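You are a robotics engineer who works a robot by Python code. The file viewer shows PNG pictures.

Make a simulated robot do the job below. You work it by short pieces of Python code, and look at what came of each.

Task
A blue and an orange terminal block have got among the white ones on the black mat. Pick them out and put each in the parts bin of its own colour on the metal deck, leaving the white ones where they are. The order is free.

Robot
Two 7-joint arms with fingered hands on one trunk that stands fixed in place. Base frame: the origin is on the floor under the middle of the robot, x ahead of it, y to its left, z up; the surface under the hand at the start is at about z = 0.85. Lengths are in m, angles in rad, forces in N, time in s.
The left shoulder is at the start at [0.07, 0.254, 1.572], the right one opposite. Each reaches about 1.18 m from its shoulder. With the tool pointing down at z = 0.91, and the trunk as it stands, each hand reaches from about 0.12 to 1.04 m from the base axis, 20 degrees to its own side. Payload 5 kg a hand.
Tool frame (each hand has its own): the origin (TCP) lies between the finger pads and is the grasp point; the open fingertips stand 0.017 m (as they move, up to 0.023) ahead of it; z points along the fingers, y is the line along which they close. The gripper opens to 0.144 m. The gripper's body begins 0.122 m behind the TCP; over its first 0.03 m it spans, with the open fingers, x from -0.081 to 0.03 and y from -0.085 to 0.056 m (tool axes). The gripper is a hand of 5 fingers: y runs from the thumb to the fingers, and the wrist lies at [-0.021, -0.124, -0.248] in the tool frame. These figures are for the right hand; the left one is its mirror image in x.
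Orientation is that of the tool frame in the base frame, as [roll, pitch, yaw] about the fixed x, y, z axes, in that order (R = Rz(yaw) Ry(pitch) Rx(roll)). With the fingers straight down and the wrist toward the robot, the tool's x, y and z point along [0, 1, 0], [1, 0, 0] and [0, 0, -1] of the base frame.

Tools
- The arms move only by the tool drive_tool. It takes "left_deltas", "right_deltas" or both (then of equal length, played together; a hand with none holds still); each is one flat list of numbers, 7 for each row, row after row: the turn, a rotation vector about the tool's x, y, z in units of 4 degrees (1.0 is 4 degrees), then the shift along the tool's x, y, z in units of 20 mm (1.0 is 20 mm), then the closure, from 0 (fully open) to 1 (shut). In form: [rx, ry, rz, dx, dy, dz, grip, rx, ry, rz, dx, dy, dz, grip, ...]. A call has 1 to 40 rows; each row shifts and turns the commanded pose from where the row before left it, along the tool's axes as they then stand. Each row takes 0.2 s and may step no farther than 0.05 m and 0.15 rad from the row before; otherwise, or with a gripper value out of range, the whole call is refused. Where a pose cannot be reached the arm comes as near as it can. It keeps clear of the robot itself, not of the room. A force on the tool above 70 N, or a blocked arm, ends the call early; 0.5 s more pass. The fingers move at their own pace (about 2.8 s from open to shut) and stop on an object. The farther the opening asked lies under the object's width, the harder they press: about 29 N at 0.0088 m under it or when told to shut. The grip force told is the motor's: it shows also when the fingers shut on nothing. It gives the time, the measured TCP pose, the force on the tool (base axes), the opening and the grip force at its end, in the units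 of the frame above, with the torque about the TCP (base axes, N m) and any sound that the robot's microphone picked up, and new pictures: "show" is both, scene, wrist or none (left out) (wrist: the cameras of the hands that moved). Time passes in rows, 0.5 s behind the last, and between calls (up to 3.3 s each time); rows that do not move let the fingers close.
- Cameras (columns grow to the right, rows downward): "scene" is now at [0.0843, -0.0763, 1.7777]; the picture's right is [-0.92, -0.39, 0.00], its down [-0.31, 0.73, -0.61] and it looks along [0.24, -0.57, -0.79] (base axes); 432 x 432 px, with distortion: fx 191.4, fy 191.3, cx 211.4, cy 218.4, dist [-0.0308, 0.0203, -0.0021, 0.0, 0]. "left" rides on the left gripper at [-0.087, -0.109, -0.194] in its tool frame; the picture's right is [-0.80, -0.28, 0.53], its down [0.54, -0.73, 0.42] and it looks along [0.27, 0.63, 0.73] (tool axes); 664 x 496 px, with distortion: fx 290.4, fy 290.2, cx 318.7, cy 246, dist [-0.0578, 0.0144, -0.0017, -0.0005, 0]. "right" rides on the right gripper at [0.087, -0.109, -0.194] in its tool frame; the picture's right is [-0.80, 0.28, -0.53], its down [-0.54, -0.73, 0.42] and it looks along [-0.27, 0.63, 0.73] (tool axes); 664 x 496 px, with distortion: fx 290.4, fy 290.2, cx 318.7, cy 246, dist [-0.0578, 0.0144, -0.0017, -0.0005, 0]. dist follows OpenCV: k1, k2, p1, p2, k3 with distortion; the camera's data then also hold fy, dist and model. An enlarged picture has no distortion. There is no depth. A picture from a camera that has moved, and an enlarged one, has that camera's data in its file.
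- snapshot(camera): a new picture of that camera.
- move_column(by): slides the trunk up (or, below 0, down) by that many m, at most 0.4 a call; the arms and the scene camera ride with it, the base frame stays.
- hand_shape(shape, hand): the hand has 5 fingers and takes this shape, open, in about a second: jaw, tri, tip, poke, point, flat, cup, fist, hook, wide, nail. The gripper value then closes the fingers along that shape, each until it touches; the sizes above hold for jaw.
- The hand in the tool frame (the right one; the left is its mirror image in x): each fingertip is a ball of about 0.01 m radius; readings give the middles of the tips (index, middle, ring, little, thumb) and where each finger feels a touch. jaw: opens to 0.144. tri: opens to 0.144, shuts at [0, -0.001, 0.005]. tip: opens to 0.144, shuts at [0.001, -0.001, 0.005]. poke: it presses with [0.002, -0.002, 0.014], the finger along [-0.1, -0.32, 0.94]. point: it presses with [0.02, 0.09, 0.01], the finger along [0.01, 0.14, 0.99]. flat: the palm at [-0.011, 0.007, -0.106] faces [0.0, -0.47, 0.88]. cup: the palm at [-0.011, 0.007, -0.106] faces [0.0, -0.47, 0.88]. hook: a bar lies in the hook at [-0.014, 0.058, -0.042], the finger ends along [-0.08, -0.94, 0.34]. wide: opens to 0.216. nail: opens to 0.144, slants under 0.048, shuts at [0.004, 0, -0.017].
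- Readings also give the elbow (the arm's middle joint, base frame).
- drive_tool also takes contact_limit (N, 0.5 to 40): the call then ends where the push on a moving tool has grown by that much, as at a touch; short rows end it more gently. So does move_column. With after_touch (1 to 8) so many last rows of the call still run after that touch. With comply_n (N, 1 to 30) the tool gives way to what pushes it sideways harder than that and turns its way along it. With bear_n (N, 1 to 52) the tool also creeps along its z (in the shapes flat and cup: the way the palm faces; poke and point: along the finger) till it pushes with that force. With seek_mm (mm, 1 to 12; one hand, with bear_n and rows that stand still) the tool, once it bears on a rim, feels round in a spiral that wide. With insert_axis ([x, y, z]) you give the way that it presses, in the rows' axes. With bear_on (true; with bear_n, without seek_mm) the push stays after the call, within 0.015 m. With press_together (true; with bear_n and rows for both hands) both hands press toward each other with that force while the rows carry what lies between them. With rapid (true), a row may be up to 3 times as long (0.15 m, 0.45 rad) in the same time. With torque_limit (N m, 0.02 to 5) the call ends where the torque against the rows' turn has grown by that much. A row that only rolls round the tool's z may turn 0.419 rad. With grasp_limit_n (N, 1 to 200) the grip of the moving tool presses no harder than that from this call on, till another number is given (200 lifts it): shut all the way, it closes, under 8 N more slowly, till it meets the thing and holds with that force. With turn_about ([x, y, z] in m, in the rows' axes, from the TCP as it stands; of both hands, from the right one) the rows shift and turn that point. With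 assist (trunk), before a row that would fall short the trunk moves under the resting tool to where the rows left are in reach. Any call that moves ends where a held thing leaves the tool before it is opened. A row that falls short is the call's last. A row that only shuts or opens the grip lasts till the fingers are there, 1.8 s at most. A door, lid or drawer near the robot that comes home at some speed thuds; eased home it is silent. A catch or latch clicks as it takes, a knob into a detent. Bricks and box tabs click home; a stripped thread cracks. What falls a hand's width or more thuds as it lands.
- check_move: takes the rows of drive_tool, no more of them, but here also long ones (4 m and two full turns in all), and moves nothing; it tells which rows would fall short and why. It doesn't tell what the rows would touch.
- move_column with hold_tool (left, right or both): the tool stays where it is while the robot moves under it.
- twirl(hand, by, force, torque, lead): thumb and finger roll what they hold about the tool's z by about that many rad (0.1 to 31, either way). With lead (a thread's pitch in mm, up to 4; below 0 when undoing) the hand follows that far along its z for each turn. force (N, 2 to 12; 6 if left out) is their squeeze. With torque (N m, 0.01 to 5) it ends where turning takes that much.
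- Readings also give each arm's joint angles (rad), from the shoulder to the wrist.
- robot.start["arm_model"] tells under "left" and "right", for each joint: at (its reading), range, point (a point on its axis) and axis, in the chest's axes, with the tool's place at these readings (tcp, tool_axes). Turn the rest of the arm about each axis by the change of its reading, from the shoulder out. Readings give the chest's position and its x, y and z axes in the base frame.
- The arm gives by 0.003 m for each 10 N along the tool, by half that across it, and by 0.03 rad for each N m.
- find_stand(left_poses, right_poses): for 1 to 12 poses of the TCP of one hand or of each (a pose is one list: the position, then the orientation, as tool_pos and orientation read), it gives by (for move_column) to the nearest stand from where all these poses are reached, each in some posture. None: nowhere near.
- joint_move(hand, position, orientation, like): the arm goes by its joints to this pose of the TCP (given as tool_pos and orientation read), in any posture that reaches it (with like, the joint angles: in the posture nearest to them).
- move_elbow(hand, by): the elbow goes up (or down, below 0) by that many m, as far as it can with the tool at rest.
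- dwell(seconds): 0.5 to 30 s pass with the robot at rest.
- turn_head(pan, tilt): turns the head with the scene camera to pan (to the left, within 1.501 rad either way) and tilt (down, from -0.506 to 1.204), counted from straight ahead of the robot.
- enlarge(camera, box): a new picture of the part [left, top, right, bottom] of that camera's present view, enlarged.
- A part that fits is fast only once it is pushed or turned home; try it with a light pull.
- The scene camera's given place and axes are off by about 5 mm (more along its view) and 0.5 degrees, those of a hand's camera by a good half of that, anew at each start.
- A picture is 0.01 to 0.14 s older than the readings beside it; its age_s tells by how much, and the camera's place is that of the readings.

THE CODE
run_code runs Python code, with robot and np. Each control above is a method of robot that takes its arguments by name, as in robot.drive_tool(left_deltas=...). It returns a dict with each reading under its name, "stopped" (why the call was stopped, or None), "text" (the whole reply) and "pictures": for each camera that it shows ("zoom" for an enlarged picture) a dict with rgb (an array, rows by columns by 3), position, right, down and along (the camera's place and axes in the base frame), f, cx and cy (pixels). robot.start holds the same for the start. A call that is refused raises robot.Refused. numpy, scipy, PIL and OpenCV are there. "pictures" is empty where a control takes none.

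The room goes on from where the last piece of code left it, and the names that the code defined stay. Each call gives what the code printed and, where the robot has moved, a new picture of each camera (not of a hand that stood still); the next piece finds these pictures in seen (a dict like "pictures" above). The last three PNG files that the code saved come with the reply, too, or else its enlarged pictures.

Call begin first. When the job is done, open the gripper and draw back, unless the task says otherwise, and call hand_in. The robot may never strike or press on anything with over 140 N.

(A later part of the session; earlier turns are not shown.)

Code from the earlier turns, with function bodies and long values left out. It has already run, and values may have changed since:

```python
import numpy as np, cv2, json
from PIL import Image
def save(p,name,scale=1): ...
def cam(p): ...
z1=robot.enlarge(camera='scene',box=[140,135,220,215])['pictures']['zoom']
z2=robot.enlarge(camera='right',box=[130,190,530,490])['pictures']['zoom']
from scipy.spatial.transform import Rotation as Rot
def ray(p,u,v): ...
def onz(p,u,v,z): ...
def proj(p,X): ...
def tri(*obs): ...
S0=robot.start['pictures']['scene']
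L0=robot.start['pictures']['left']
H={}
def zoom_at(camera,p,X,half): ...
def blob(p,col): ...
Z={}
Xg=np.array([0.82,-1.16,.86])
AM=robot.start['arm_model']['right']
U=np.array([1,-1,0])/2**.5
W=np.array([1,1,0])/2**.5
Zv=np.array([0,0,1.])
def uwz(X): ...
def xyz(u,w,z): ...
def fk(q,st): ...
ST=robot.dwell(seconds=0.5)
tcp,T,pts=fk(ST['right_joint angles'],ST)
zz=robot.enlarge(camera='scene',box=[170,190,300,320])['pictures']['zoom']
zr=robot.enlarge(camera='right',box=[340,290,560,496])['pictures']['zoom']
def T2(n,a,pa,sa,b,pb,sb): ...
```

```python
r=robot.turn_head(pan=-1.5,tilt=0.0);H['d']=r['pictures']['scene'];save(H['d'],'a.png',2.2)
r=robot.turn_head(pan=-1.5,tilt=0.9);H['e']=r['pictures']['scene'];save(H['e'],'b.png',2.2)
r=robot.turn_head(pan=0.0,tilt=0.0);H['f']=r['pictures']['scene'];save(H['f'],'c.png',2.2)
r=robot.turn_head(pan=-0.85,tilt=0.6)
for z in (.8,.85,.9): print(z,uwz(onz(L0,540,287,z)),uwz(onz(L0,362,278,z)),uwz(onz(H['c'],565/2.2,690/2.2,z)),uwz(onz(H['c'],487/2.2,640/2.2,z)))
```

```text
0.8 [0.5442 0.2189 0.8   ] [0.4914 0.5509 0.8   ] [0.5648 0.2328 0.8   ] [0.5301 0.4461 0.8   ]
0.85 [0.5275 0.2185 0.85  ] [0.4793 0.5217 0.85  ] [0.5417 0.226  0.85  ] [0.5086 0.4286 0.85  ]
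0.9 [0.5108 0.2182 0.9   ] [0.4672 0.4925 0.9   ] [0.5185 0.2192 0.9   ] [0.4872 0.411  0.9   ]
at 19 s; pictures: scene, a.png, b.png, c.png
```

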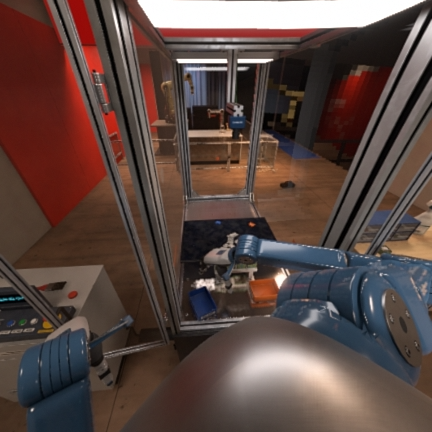

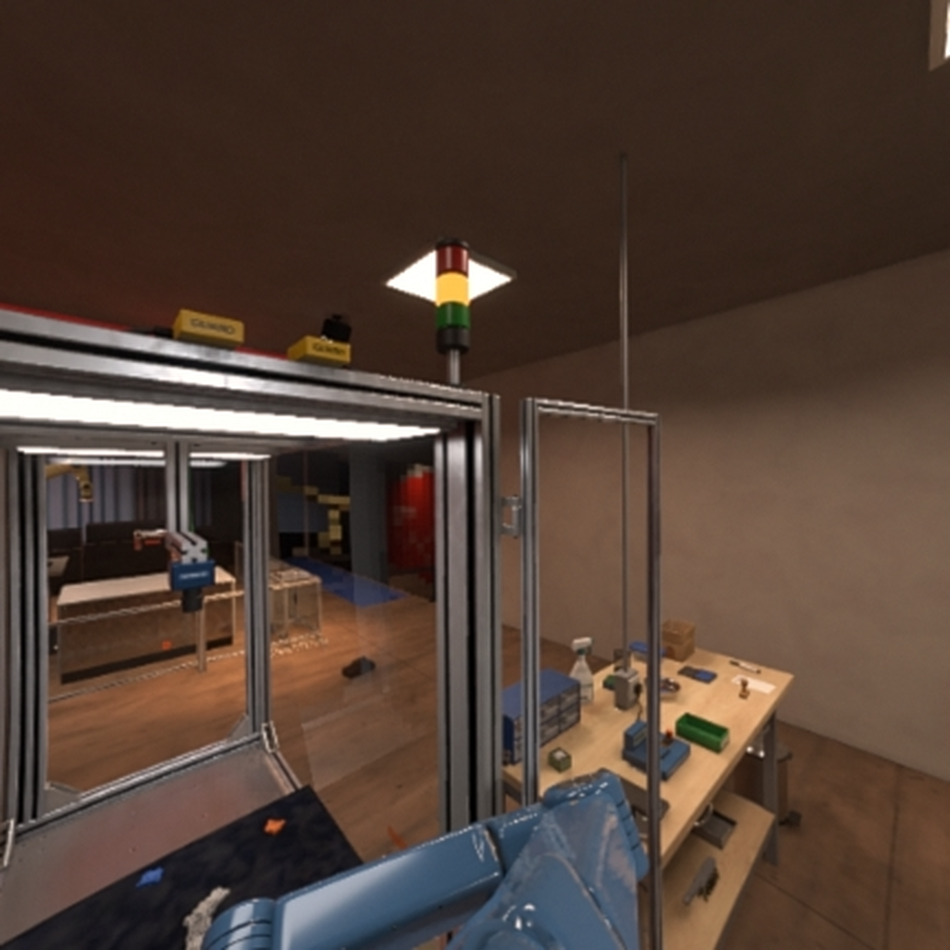

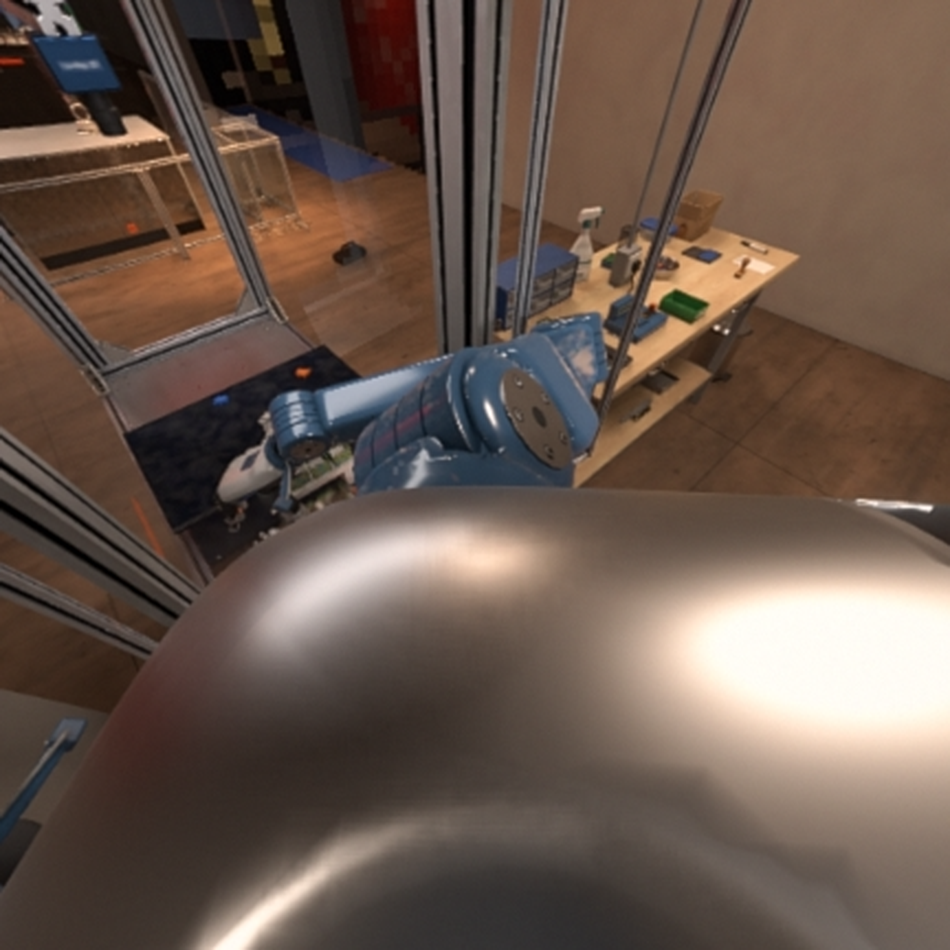

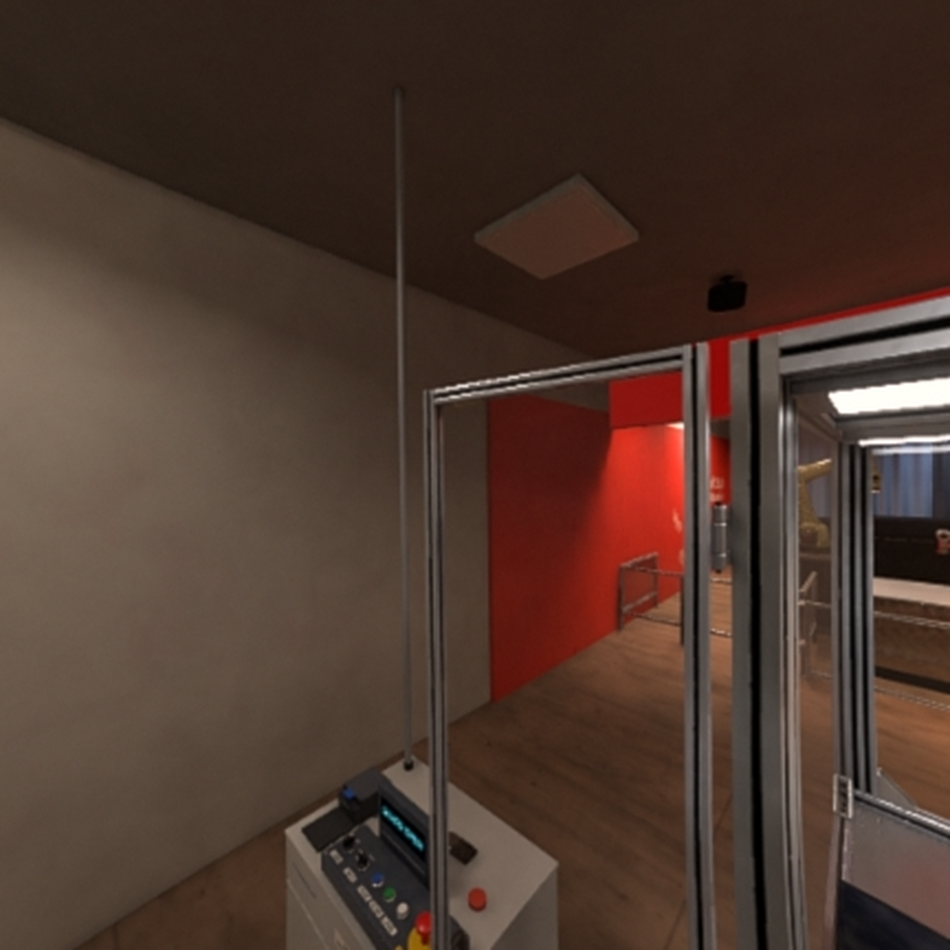

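```python
def pose(st,h='right'):
    return np.array(st[h+'_tool_pos']),Rot.from_euler('xyz',st[h+'_orientation']).as_matrix()
def rows_to(p0,R0_,p1,R1,grip,step=0.02,rstep=0.08,n=None):
    rv=Rot.from_matrix(R0_.T@R1).as_rotvec()
    if n is None: n=max(1,int(np.ceil(max(np.linalg.norm(p1-p0)/step,np.linalg.norm(rv)/rstep))))
    out=[];Rc=R0_.copy()
    for i in range(n):
        d=Rc.T@((p1-p0)/n)
        out+=list(np.degrees(rv/n)/4)+list(d/0.02)+[grip]
        Rc=Rc@Rot.from_rotvec(rv/n).as_matrix()
    return [float(x) for x in out]
def rep(st):
    p,Rm=pose(st)
    print('t',st['time'],'stop',st['stopped'],'| uwz',uwz(p),'y',uwz(Rm[:,1]).round(3),'z',uwz(Rm[:,2]).round(3),'elbow',uwz(np.array(st['right_elbow'])).round(3),'F',st['right_wrist_force'],'grip',st['right_grip_width'],st['right_gripper_force'],'chest z',st['chest position'][2])
    print('   q',st['right_joint angles'])
ST=robot.dwell(seconds=0.5)
p,Rm=pose(ST,'left')
ST=robot.drive_tool(left_deltas=rows_to(p,Rm,p+np.array([-0.06,0.14,0.04]),Rm,0.0),contact_limit=15)
print(ST['left_tool_pos'],ST['left_elbow'],ST['stopped'])
ST=robot.move_elbow(hand='right',by=-0.15);rep(ST);print(ST['text'])
```

```text
[0.4783, 0.0686, 1.2052] [0.139, 0.2459, 1.1064] None
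t 25.3 stop None | uwz [ 0.6661 -0.0184  1.0953] y [ 0.706  0.708 -0.001] z [-0.002  0.001 -1.   ] elbow [ 0.316 -0.436  1.228] F [0.0, -0.8, -0.4] grip 0.1437 0.0 chest z 1.5706
   q [-0.508, 0.602, 0.456, 2.32, 0.693, -1.264, 0.127]
time: 25.3
left_tool_pos: [0.4781, 0.0672, 1.2032]
left_orientation: [-3.137, -0.005, 1.569]
left_wrist_force: [0.0, 0.0, 0.5]
left_wrist_torque: [-0.01, 0.01, -0.04]
left_grip_width: 0.1437
left_gripper_force: 0.0
left_shape: jaw
left_fingertips: [[-0.009, 0.0803, 0.0046], [0.0159, 0.082, 0.0058], [0.0394, 0.0835, -0.0002], [0.0607, 0.08, -0.0256], [0.0, -0.083, 0.0024]]
left_joint angles: [0.089, 0.024, -0.55, 2.517, -0.288, -2.005, 0.367]
left_elbow: [0.139, 0.2459, 1.1064]
right_tool_pos: [0.458, -0.484, 1.0953]
right_orientation: [-3.141, -0.002, 1.572]
right_wrist_force: [0.0, -0.8, -0.4]
right_wrist_torque: [-0.02, 0.0, 0.0]
right_grip_width: 0.1437
right_gripper_force: 0.0
right_shape: jaw
right_fingertips: [[0.0088, 0.081, 0.0058], [-0.0162, 0.0821, 0.0064], [-0.039, 0.0827, 0.0001], [-0.0605, 0.0802, -0.026], [0.0001, -0.0823, 0.0031]]
right_joint angles: [-0.508, 0.602, 0.456, 2.32, 0.693, -1.264, 0.127]
right_elbow: [-0.0853, -0.532, 1.2277]
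trunk travel left (down, up): [-0.669, 0.271]
chest position: [0.0043, -0.0019, 1.5706]
chest axes: [[1.0, 0.0, -0.0023], [0.0, 1.0, 0.0016], [0.0023, -0.0016, 1.0]]
head pan, tilt: [-0.848, 0.6]
at 25 s; pictures: scene, left
```

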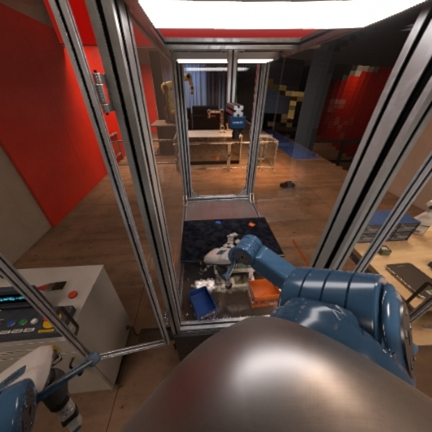

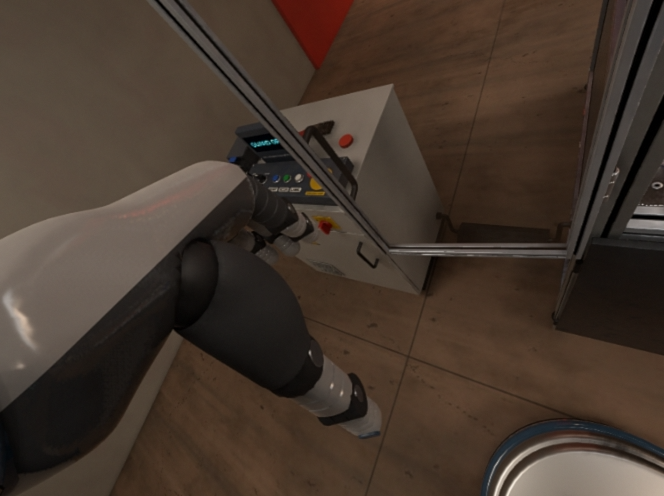

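```python
def ori(yaw=0,tx=0,ty=0):
    # yaw: angle (deg) of tool y from +u toward +w; tx: tilt of fingers toward +y; ty: tilt of fingers toward -x
    a=np.radians(yaw);y=np.cos(a)*U+np.sin(a)*W;z=-Zv;x=np.cross(y,z)
    return np.stack([x,y,z],1)@Rot.from_rotvec([0,-np.radians(ty),0]).as_matrix()@Rot.from_rotvec([-np.radians(tx),0,0]).as_matrix()
G=0.0
def go(P,R1=None,grip=None,step=0.02,rstep=0.07,n=None,quiet=False,**kw):
    global ST,G
    if grip is not None: G=grip
    p,Rm=pose(ST)
    if R1 is None: R1=Rm
    rows=rows_to(p,Rm,np.array(P),R1,G,step,rstep,n)
    ST=robot.drive_tool(right_deltas=rows,**kw)
    if not quiet: rep(ST)
    return ST
def chk(P,R1):
    p,Rm=pose(ST)
    return robot.check_move(right_deltas=rows_to(p,Rm,np.array(P),R1,G,0.03,0.1))['text']
ST=robot.move_elbow(hand='right',by=-0.05);rep(ST)
print(chk(xyz(0.80,-0.08,1.16),ori(15,10)))
go(xyz(0.73,-0.05,1.13),ori(30,5))
go(xyz(0.80,-0.08,1.16),ori(15,10))
```

```text
t 26.3 stop None | uwz [ 0.6662 -0.0184  1.0953] y [ 0.706  0.709 -0.002] z [-0.004  0.002 -1.   ] elbow [ 0.284 -0.38   1.182] F [0.6, 0.8, 0.4] grip 0.1437 0.0 chest z 1.5707
   q [-0.419, 0.452, 0.501, 2.32, 0.667, -1.379, -0.019]
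every row is in reach
right fingertips at the last pose, as now bent (base frame): [[0.581, -0.653, 1.172], [0.569, -0.675, 1.171], [0.558, -0.695, 1.177], [0.54, -0.71, 1.202], [0.437, -0.58, 1.145]]
t 28.1 stop None | uwz [ 0.7271 -0.0501  1.1314] y [0.866 0.492 0.086] z [ 0.077  0.04  -0.996] elbow [ 0.293 -0.359  1.169] F [0.0, 0.0, -0.2] grip 0.1437 0.1 chest z 1.5718
   q [-0.349, 0.415, 0.592, 2.311, 0.536, -1.396, 0.122]
t 29.5 stop None | uwz [ 0.8017 -0.0793  1.1609] y [0.951 0.255 0.175] z [ 0.167  0.051 -0.985] elbow [ 0.324 -0.328  1.156] F [-0.1, -0.6, 0.1] grip 0.1437 0.0 chest z 1.5717
   q [-0.237, 0.41, 0.63, 2.246, 0.368, -1.403, 0.255]
at 30 s; pictures: scene, right
```

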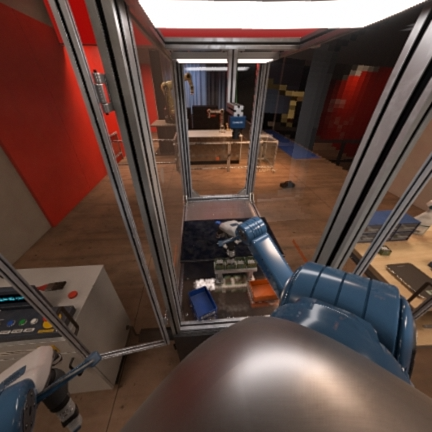

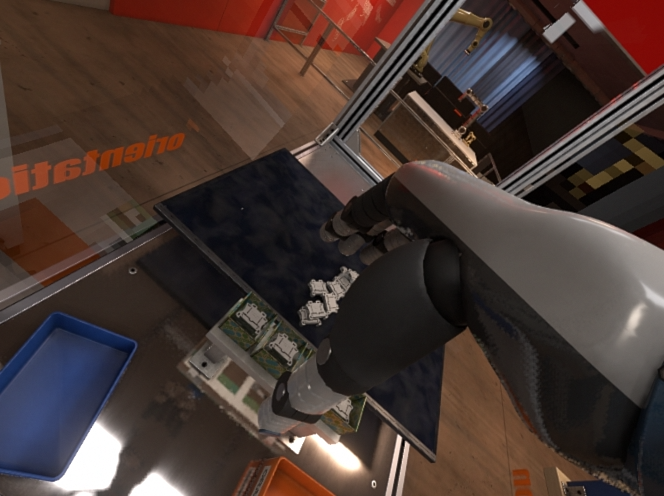

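```python
P1=robot.snapshot(camera='right')['pictures']['right']
print('vision cam',[uwz(x) if i==0 else x for i,x in enumerate(tri((H['a'],542/2.2,590/2.2),(H['d'],192/2.2,610/2.2),(H['e'],115/2.2,135/2.2),(S0,334/2.2,110/2.2)))])
go(xyz(0.90,-0.13,1.15),ori(5,10))
ST=robot.move_elbow(hand='right',by=-0.03);rep(ST)
go(xyz(1.0,-0.18,1.13),ori(-5,10))
```

```text
vision cam [array([ 1.1652, -0.1626,  1.5815]), [0.008844181267535205, 0.005200219863996164, 0.007089923830092237, 0.00557006264545351]]
t 31.2 stop None | uwz [ 0.8994 -0.1296  1.1498] y [0.981 0.093 0.172] z [ 0.172  0.009 -0.985] elbow [ 0.379 -0.307  1.165] F [-0.3, 0.4, -0.1] grip 0.1435 0.0 chest z 1.5716
   q [-0.119, 0.48, 0.649, 2.018, 0.284, -1.363, 0.291]
t 32.3 stop None | uwz [ 0.8981 -0.1313  1.1501] y [0.98  0.091 0.178] z [ 0.178  0.008 -0.984] elbow [ 0.372 -0.243  1.141] F [0.1, -0.9, 0.2] grip 0.1435 0.1 chest z 1.5728
   q [-0.009, 0.349, 0.723, 2.019, 0.22, -1.401, 0.115]
t 34.0 stop None | uwz [ 0.9999 -0.1785  1.1313] y [ 0.983 -0.082  0.165] z [ 0.165 -0.01  -0.986] elbow [ 0.445 -0.228  1.166] F [-0.7, 0.1, 0.1] grip 0.1435 0.0 chest z 1.5721
   q [0.14, 0.44, 0.723, 1.723, 0.112, -1.307, 0.185]
at 34 s; pictures: scene, right
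```

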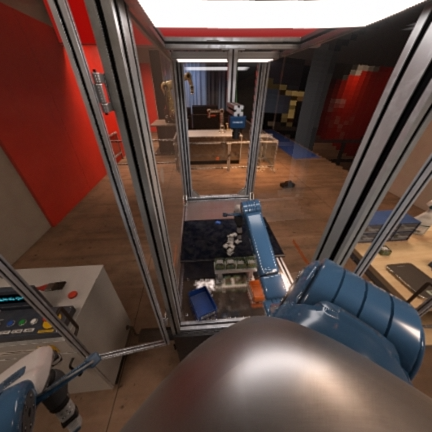

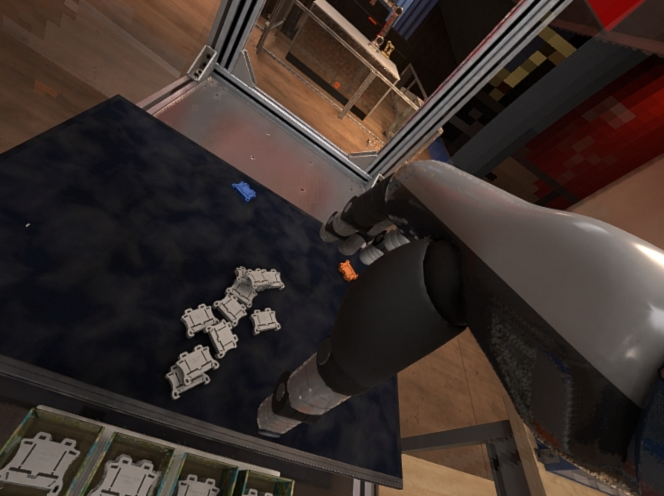

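```python
P2=robot.snapshot(camera='right')['pictures']['right']
zb=robot.enlarge(camera='right',box=[190,150,300,232])['pictures']['zoom']
zo=robot.enlarge(camera='right',box=[292,230,402,312])['pictures']['zoom']
zw=robot.enlarge(camera='right',box=[120,250,330,410])['pictures']['zoom']
Image.fromarray(np.hstack([zb['rgb'],zo['rgb']])).save('a.png');save(zw,'b.png',1.4)
zs=robot.enlarge(camera='scene',box=[170,205,290,325])['pictures']['zoom'];save(zs,'c.png',2.2)
bb=blob(zb,'b');bo=blob(zo,'o');print(bb,bo)
XB,e=tri((z1,112.2,151.9),(zb,*bb[0][0]));print(uwz(XB),e)
XO,e=tri((z1,300.9,127.1),(zo,*bo[-1][0]));print(uwz(XO),e)
```

```text
[([336.7, 247.2], [258, 193, 143, 118, 6471])] [([338.1, 247.3], [288, 183, 108, 125, 6069])]
[ 1.3611 -0.0977  0.908 ] [0.00032869479641559047, 0.0003286947964155013]
[ 1.2498 -0.3376  0.9584] [0.0013526281109225075, 0.0013526281109228874]
at 34 s; pictures: a.png, b.png, c.png
```

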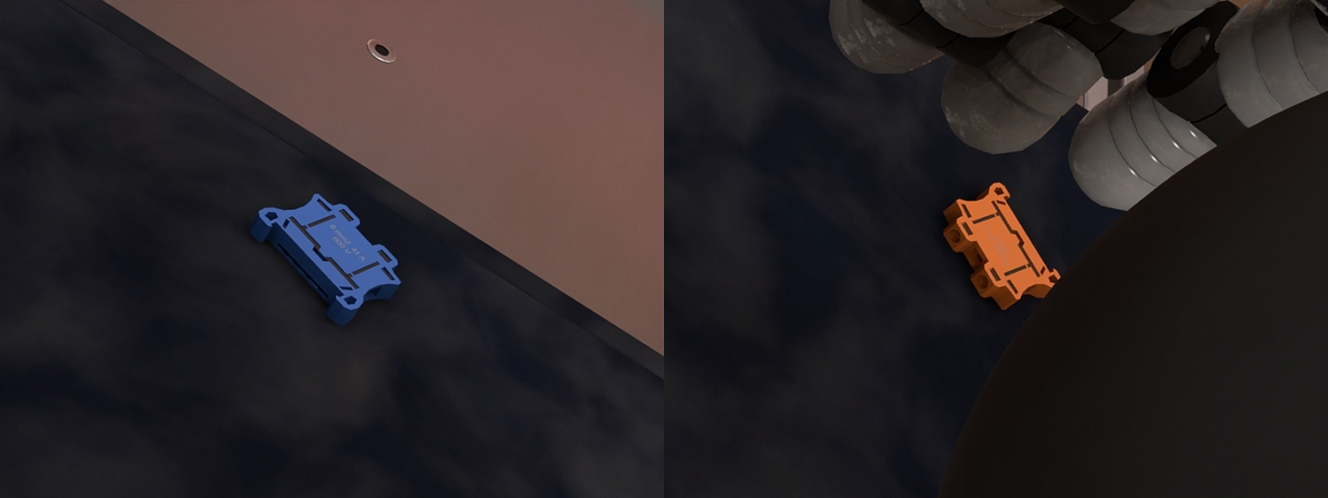

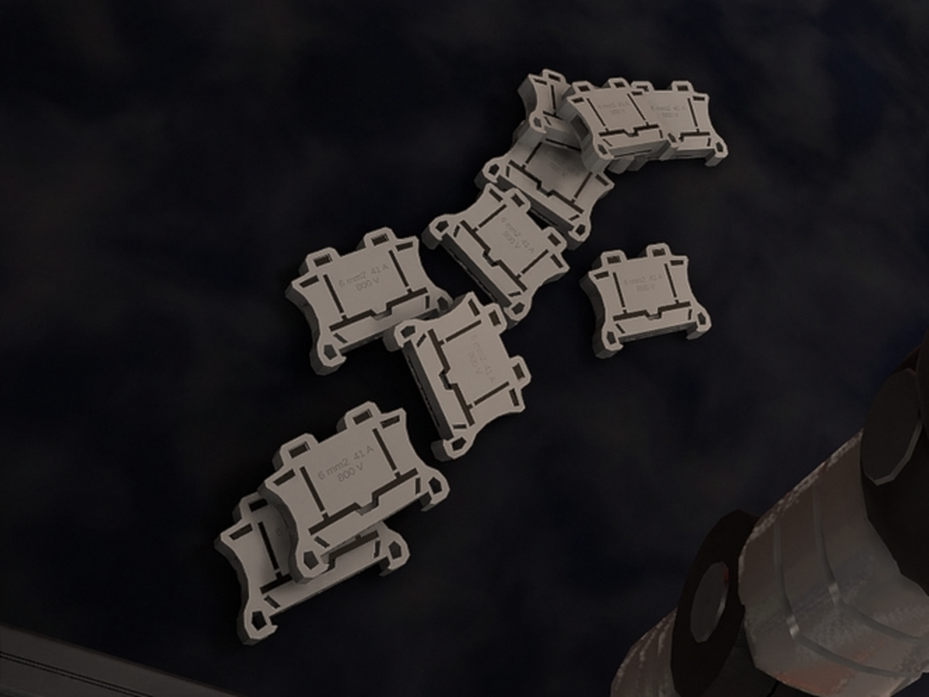

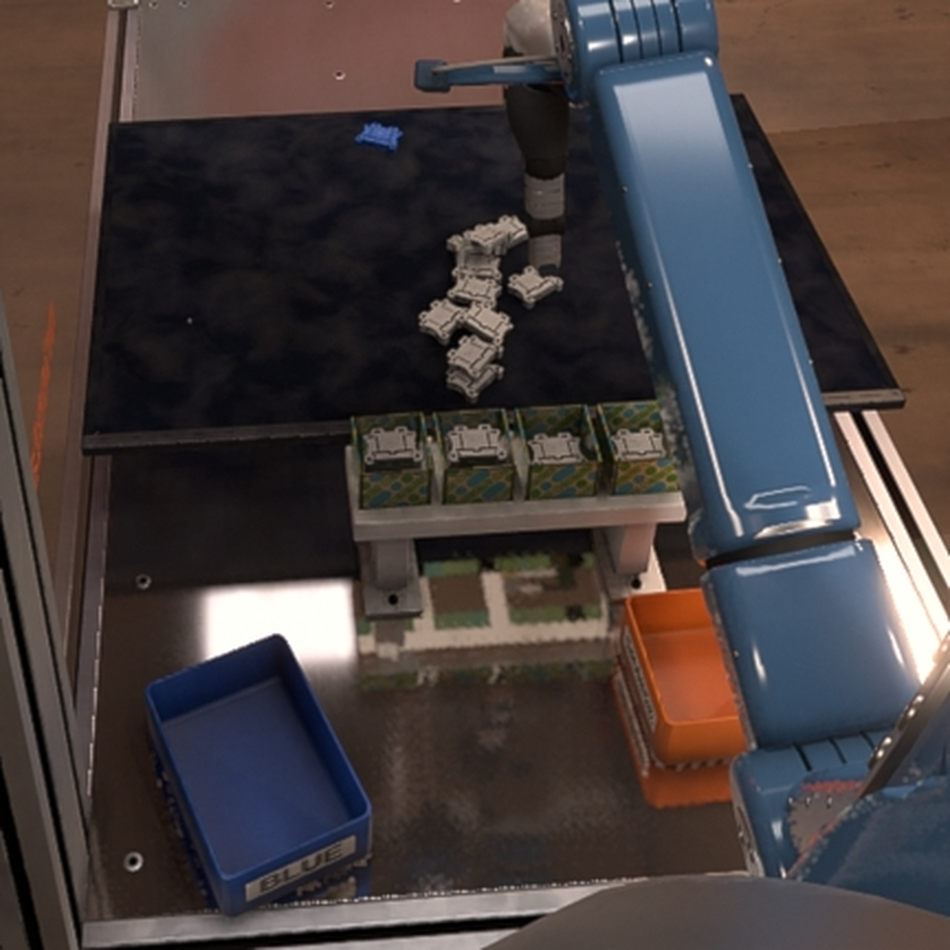

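```python
XB=xyz(1.31,-0.094,0.947);XO=xyz(1.265,-0.342,0.947)
def wz(X,half=55):
    p=robot.snapshot(camera='right')['pictures']['right']
    u,v=proj(p,X)[0]
    hv=half*496/664
    u=np.clip(u,half,664-half);v=np.clip(v,hv,496-hv)
    return robot.enlarge(camera='right',box=[int(u-half),int(v-hv),int(u+half),int(v+hv)])['pictures']['zoom']
V={}
V['b0']=zb;V['o0']=zo
go(xyz(1.12,-0.25,1.10),ori(-12,10))
V['b1']=wz(XB);V['o1']=wz(XO);P3=robot.snapshot(camera='right')['pictures']['right']
ST=robot.move_column(by=-0.15,hold_tool='right');rep(ST)
go(xyz(1.17,-0.30,1.10),ori(-25,10))
V['b2']=wz(XB);V['o2']=wz(XO)
Image.fromarray(np.vstack([np.hstack([V['b1']['rgb'],V['o1']['rgb']]),np.hstack([V['b2']['rgb'],V['o2']['rgb']])])).save('a.png')
```

```text
t 36.2 stop None | uwz [ 1.12   -0.2515  1.1003] y [ 0.961 -0.21   0.182] z [ 0.177 -0.042 -0.983] elbow [ 0.525 -0.227  1.22 ] F [-0.3, -0.1, -0.8] grip 0.1435 0.1 chest z 1.5721
   q [0.316, 0.583, 0.705, 1.276, 0.037, -1.08, 0.218]
t 39.1 stop None | uwz [ 1.1215 -0.2525  1.1   ] y [ 0.96  -0.209  0.184] z [ 0.178 -0.043 -0.983] elbow [ 0.569 -0.232  1.115] F [0.5, -0.2, -0.4] grip 0.1435 0.2 chest z 1.4213
   q [0.422, 0.682, 0.679, 1.408, 0.059, -1.344, 0.188]
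t 40.4 stop None | uwz [ 1.1678 -0.2992  1.101 ] y [ 0.893 -0.418  0.165] z [ 0.15  -0.068 -0.986] elbow [ 0.608 -0.221  1.158] F [0.5, -0.4, 0.5] grip 0.1435 0.1 chest z 1.4212
   q [0.569, 0.747, 0.618, 1.168, -0.11, -1.29, 0.354]
at 40 s; pictures: scene, right, left, a.png
```

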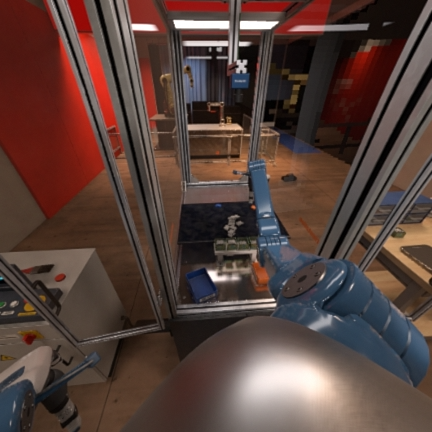

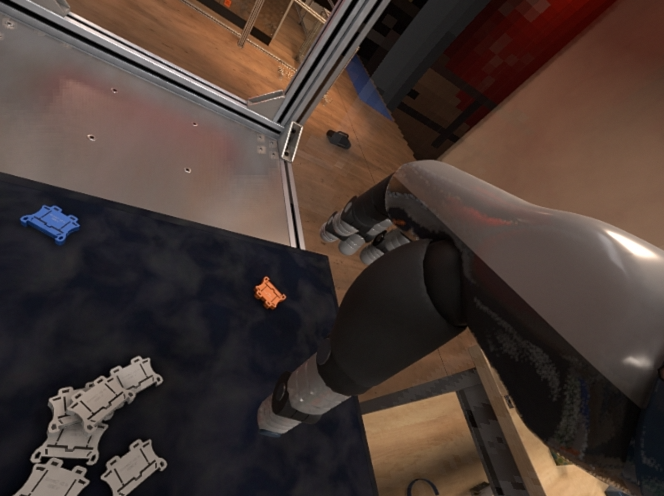

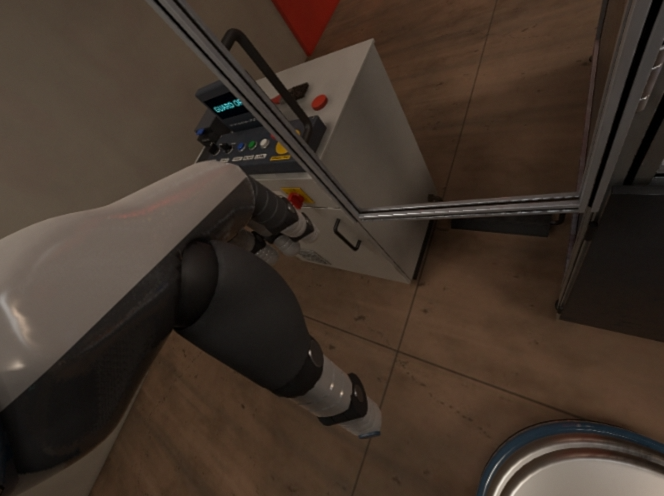

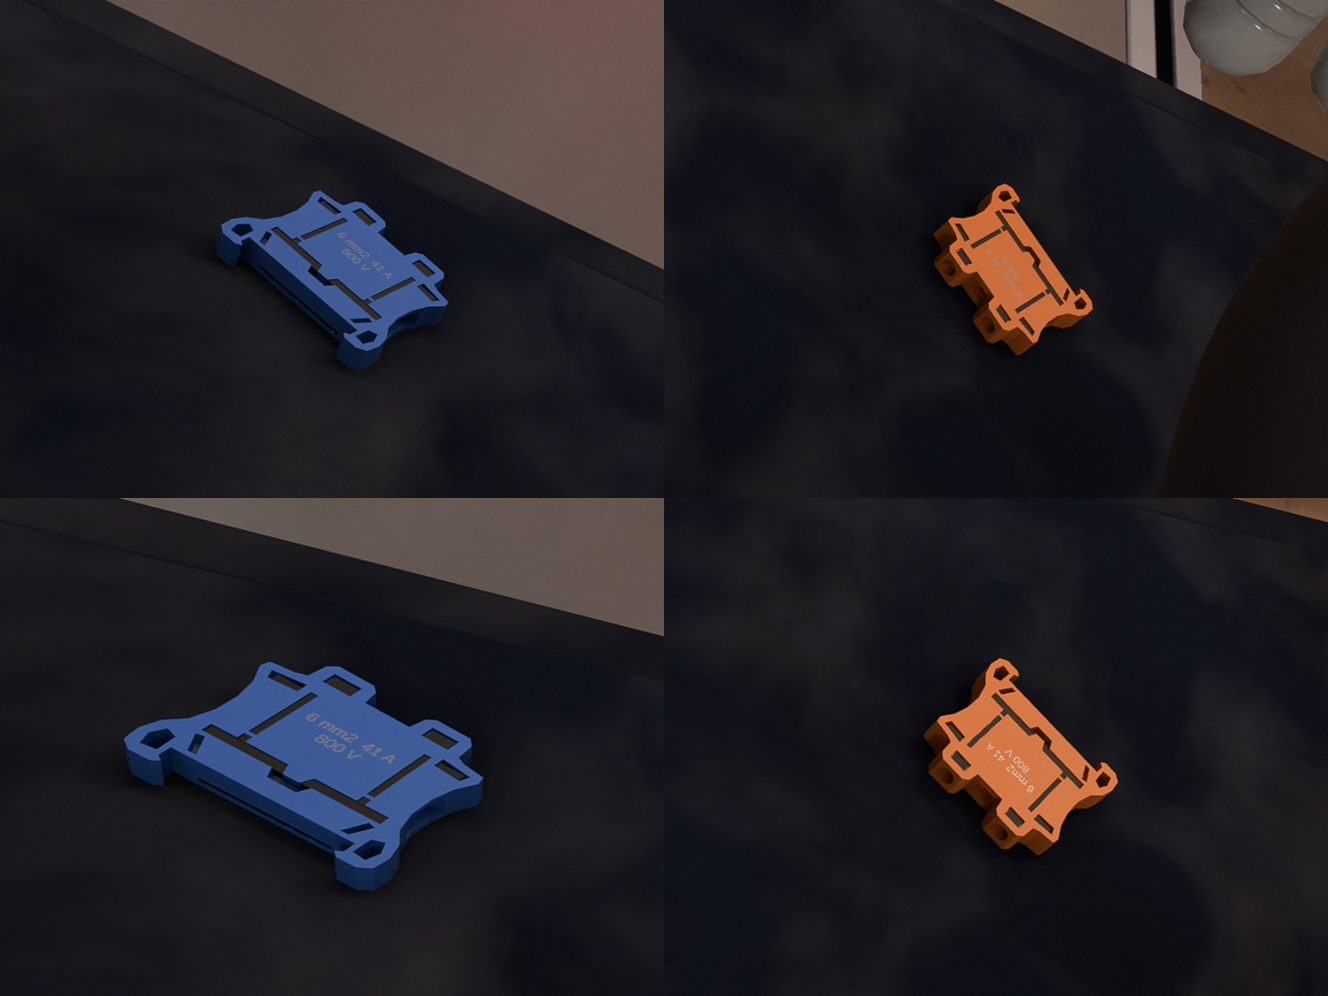

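```python
go(xyz(1.17,-0.10,1.10),ori(-10,10))
V['b3']=wz(XB)
go(xyz(1.17,-0.03,1.08),ori(-35,10))
V['b4']=wz(XB);V['o4']=wz(XO)
Image.fromarray(np.vstack([np.hstack([V['b3']['rgb'],V['b0']['rgb']]),np.hstack([V['b4']['rgb'],V['o4']['rgb']])])).save('a.png')
```

```text
t 42.9 stop None | uwz [ 1.17   -0.1013  1.0979] y [ 0.97  -0.171  0.175] z [ 0.17  -0.04  -0.985] elbow [ 0.603 -0.145  1.142] F [-0.5, 0.3, -0.3] grip 0.1435 0.1 chest z 1.42
   q [0.66, 0.607, 0.436, 1.237, -0.08, -1.297, 0.291]
t 45.4 stop None | uwz [ 1.1709 -0.0285  1.0812] y [ 0.81  -0.56   0.174] z [ 0.146 -0.095 -0.985] elbow [ 0.619 -0.057  1.17 ] F [-0.2, 0.4, -0.2] grip 0.1435 0.0 chest z 1.42
   q [0.831, 0.478, 0.304, 1.054, -0.515, -1.4, 0.794]
at 45 s; pictures: scene, right, a.png
```

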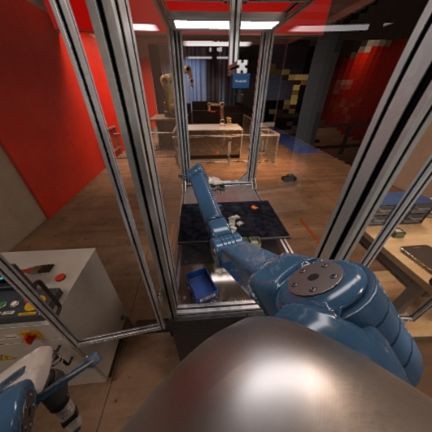

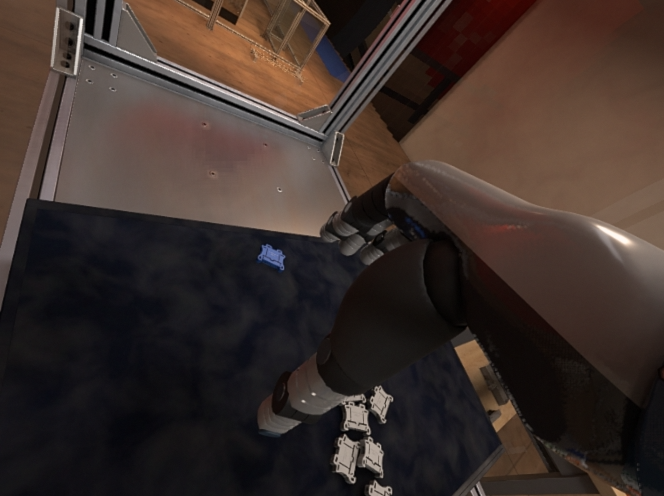

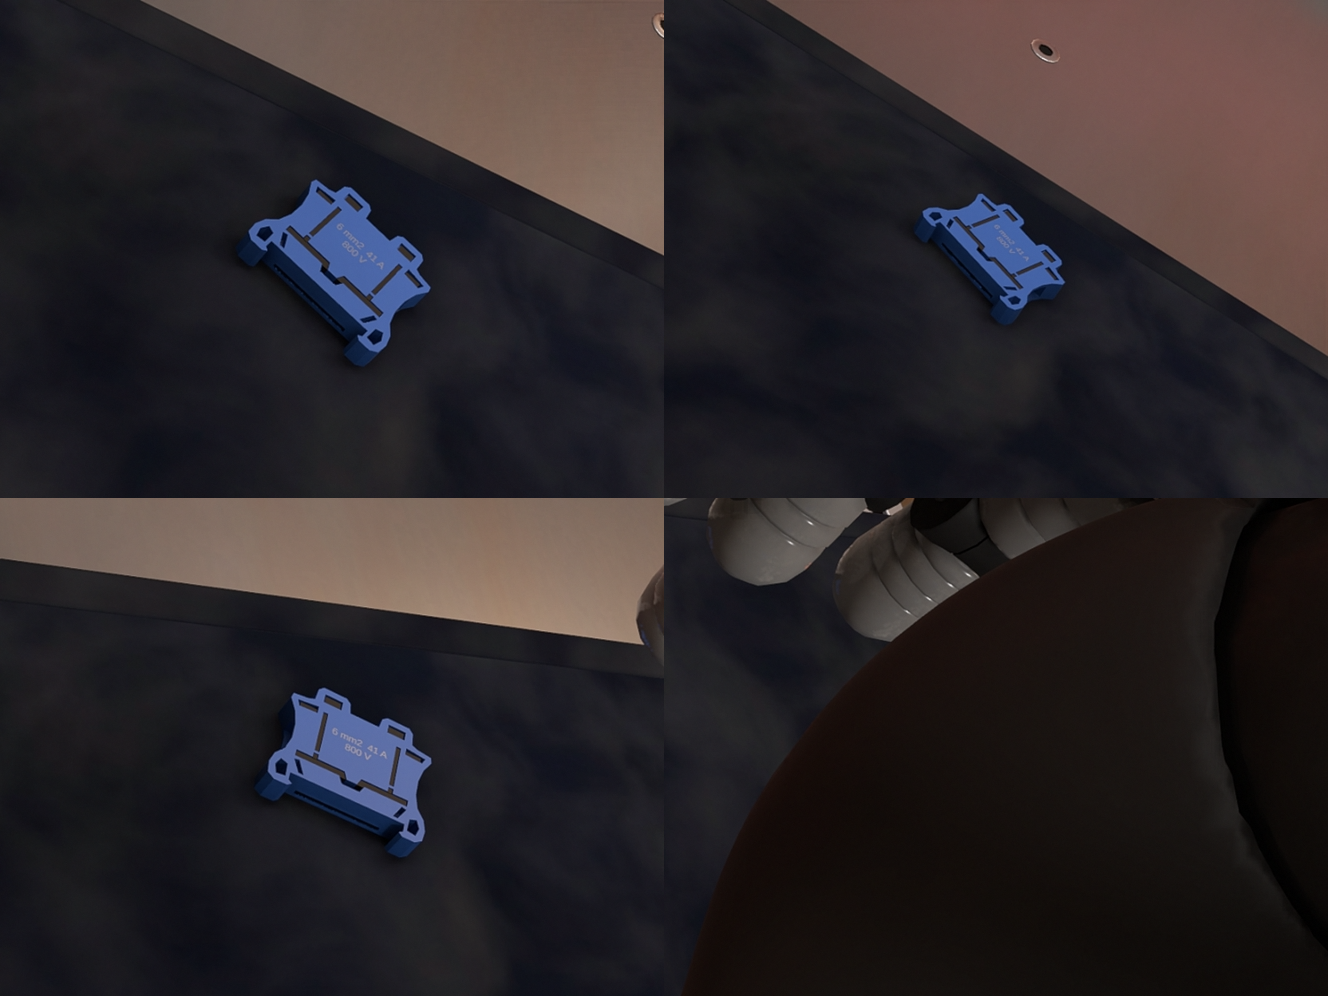

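```python
FB={'holeL':dict(b0=(934-664,216),b1=(241,229),b2=(156,738-498),b3=(263,233),b4=(281,766-498)),
'holeR':dict(b0=(1014-664,300),b1=(363,337),b2=(367,851-498),b3=(375,337),b4=(413,828-498)),
'topL':dict(b0=(981-664,194),b1=(319,191),b2=(269,662-498),b3=(316,180),b4=(295,689-498)),
'topR':dict(b0=(1065-664,282),b1=(448,302),b2=(483,781-498),b3=(430,290),b4=(431,761-498)),
'slotL':dict(b0=(1011-664,214),b1=(364,216),b2=(342,685-498),b3=(353,203),b4=(333,703-498)),
'slotR':dict(b0=(1049-664,255),b1=(424,268),b2=(440,739-498),b3=(406,253),b4=(394,733-498))}
FO={'holeL':dict(o1=(1080-664,303),o2=(1102-664,777-498)),
'holeR':dict(o0=(998-664,192),o1=(1004-664,195),o2=(1001-664,673-498)),
'topL':dict(o0=(1006-664,303),o1=(1032-664,346),o2=(1057-664,842-498)),
'topR':dict(o0=(957-664,201),o1=(947-664,219),o2=(938-664,720-498)),
'slotR':dict(o0=(968-664,232),o1=(964-664,256),o2=(957-664,757-498)),
'slotL':dict(o0=(993-664,277),o1=(1003-664,313),o2=(1016-664,817-498))}
PB={};PO={}
for F,Pd in((FB,PB),(FO,PO)):
    for k,d in F.items():
        X,e=tri(*[(V[a],*b) for a,b in d.items()]);Pd[k]=X;print(k,uwz(X),np.round(e,4))
print('thick',tri((V['b2'],163,768-498),(V['b1'],238,251),(V['b3'],263,251))[0], tri((V['b2'],163,785-498),(V['b1'],237,266),(V['b3'],252,267))[0])
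def ortho(p,c,z,half=0.04,res=0.0002):
    n=int(2*half/res);g=(np.arange(n)-n/2)*res
    uu,ww=np.meshgrid(-g,-g,indexing='ij')
    X=(c[0]+uu)[...,None]*U+(c[1]+ww)[...,None]*W+z*Zv
    px=proj(p,X.reshape(-1,3)).reshape(n,n,2).astype(np.float32)
    im=cv2.remap(p['rgb'],px[...,0],px[...,1],cv2.INTER_LINEAR)
    im=np.ascontiguousarray(im)
    for k in range(-int(half/0.01),int(half/0.01)+1):
        a=int(n/2+k*0.01/res)
        col=(255,255,0) if k==0 else (90,90,90)
        ov=im.copy();cv2.line(ov,(a,0),(a,n),col,1);cv2.line(ov,(0,a),(n,a),col,1);im=cv2.addWeighted(ov,.5,im,.5,0)
    return im
zt=np.mean([x[2] for x in PB.values()]);print(zt)
cb=uwz(np.mean([PB[k] for k in('holeL','holeR','topL','topR')],0));co=uwz(np.mean([PO[k] for k in('holeL','holeR','topL','topR')],0));print(cb,co)
Image.fromarray(np.vstack([np.hstack([ortho(V[k],cb,zt) for k in('b2','b3','b4')]),np.hstack([ortho(V[k],co,zt) for k in('o0','o1','o2')])])).save('a.png')
```

```text
holeL [ 1.3016 -0.0745  0.9518] [0.0007 0.0008 0.0008 0.0011 0.0007]
holeR [ 1.2863 -0.1063  0.9522] [0.0011 0.001  0.0006 0.001  0.0007]
topL [ 1.323 -0.083  0.952] [0.0006 0.0009 0.0006 0.0009 0.0005]
topR [ 1.3063 -0.1176  0.9521] [0.0012 0.0004 0.0006 0.0011 0.0011]
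slotL [ 1.3212 -0.0935  0.9521] [0.0013 0.0007 0.0008 0.0011 0.001 ]
slotR [ 1.3142 -0.1095  0.9515] [0.0014 0.0007 0.0006 0.0009 0.001 ]
holeL [ 1.2641 -0.3722  0.9416] [0.0007 0.0007]
holeR [ 1.2823 -0.3408  0.951 ] [0.0005 0.0009 0.0006]
topL [ 1.2435 -0.3544  0.9447] [0.002  0.0015 0.0009]
topR [ 1.2667 -0.3235  0.9517] [0.0006 0.0011 0.0006]
slotR [ 1.2594 -0.3304  0.9488] [0.001  0.001  0.0016]
slotL [ 1.2464 -0.3429  0.9492] [0.0004 0.0008 0.0004]
thick [ 0.8659 -0.973   0.9462] [ 0.8654 -0.9727  0.9412]
0.9519640566416575
[ 1.3043 -0.0953  0.952 ] [ 1.2641 -0.3477  0.9472]
at 45 s; pictures: a.png
```

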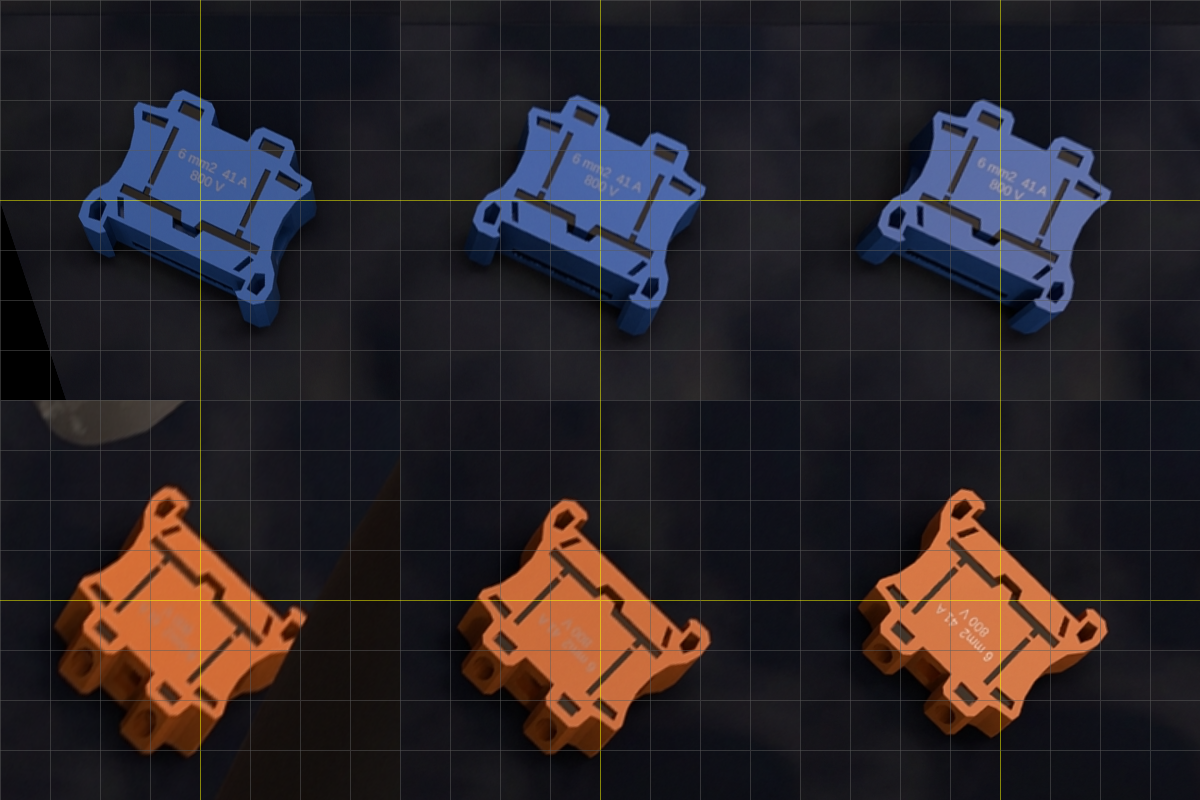

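```python
go(xyz(1.15,-0.10,1.10),ori(-25,5))
def grip(g,n=1,**kw):
    global ST,G
    G=g;ST=robot.drive_tool(right_deltas=[0,0,0,0,0,0,g]*n,**kw);return ST
ims=[]
for sh in('tip','nail'):
    ST=robot.hand_shape(shape=sh,hand='right');G=0
    print(sh,ST['right_grip_width'],ST['right_fingertips'])
    for g in(0.5,0.62,0.7,0.8,0.9):
        grip(g,2);print(g,ST['right_grip_width'],ST['right_fingertips'])
        if g in(0.62,0.8): ims.append(robot.enlarge(camera='right',box=[200,150,500,400])['pictures']['zoom']['rgb'])
print([i.shape for i in ims])
Image.fromarray(np.vstack([np.hstack(ims[:2]),np.hstack(ims[2:])])).save('a.png')
```

```text
t 46.7 stop None | uwz [ 1.1504 -0.1022  1.0999] y [ 0.901 -0.424  0.089] z [ 0.084 -0.032 -0.996] elbow [ 0.617 -0.117  1.152] F [0.1, -0.5, 0.0] grip 0.1435 0.0 chest z 1.4216
   q [0.735, 0.559, 0.433, 1.213, -0.29, -1.452, 0.503]
tip 0.1356 [[0.0009, 0.0807, 0.0038], [-0.0111, -0.0047, -0.0647], [-0.0354, -0.0107, -0.0711], [-0.0518, -0.0132, -0.0806], [0.0001, -0.0823, 0.0031]]
0.5 0.072 [[-0.0001, 0.0461, 0.0046], [-0.0118, -0.0052, -0.0671], [-0.0346, -0.0096, -0.0777], [-0.0516, -0.0123, -0.0874], [0.0, -0.048, 0.0044]]
0.62 0.0546 [[0.0002, 0.0368, 0.0047], [-0.0118, -0.0052, -0.0671], [-0.0346, -0.0096, -0.0777], [-0.0512, -0.0111, -0.0883], [0.0005, -0.0381, 0.0038]]
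0.7 0.0424 [[0.0009, 0.0315, 0.0057], [-0.0122, -0.0063, -0.067], [-0.0339, -0.0104, -0.079], [-0.052, -0.012, -0.0877], [0.0004, -0.0319, 0.0037]]
0.8 0.026 [[-0.0003, 0.0236, 0.0055], [-0.0124, -0.0045, -0.0674], [-0.0339, -0.0104, -0.079], [-0.052, -0.012, -0.0877], [0.0004, -0.0239, 0.0041]]
0.9 0.0124 [[0.0007, 0.0168, 0.0059], [-0.0124, -0.0045, -0.0674], [-0.036, -0.0095, -0.079], [-0.052, -0.012, -0.0877], [-0.0008, -0.0177, 0.0036]]
nail 0.1387 [[0.0005, 0.0804, 0.0048], [-0.0127, -0.0055, -0.0662], [-0.036, -0.0095, -0.079], [-0.0523, -0.0122, -0.0876], [-0.0001, -0.0802, 0.003]]
0.5 0.0717 [[-0.0003, 0.0454, 0.0058], [-0.0115, -0.0047, -0.0665], [-0.0343, -0.0094, -0.078], [-0.0505, -0.0119, -0.0867], [0.0001, -0.0473, 0.0041]]
0.62 0.0529 [[0.0012, 0.0374, -0.0102], [-0.0115, -0.0047, -0.0665], [-0.0343, -0.0094, -0.078], [-0.0505, -0.0119, -0.0867], [-0.0004, -0.0373, -0.0121]]
0.7 0.0412 [[0.002, 0.0318, -0.0153], [-0.0117, -0.0044, -0.0668], [-0.0348, -0.0097, -0.0791], [-0.0523, -0.0112, -0.0875], [0.0019, -0.0332, -0.0178]]
0.8 0.0291 [[0.0029, 0.0255, -0.016], [-0.0127, -0.0067, -0.0667], [-0.034, -0.0101, -0.0782], [-0.0506, -0.0104, -0.0877], [0.0027, -0.0263, -0.017]]
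0.9 0.0148 [[0.0033, 0.017, -0.0153], [-0.0121, -0.0055, -0.0672], [-0.034, -0.0101, -0.0782], [-0.0518, -0.0108, -0.0874], [0.0033, -0.0187, -0.0186]]
[(498, 664, 3), (498, 664, 3), (498, 664, 3), (498, 664, 3)]
at 63 s; pictures: scene, right, a.png
```

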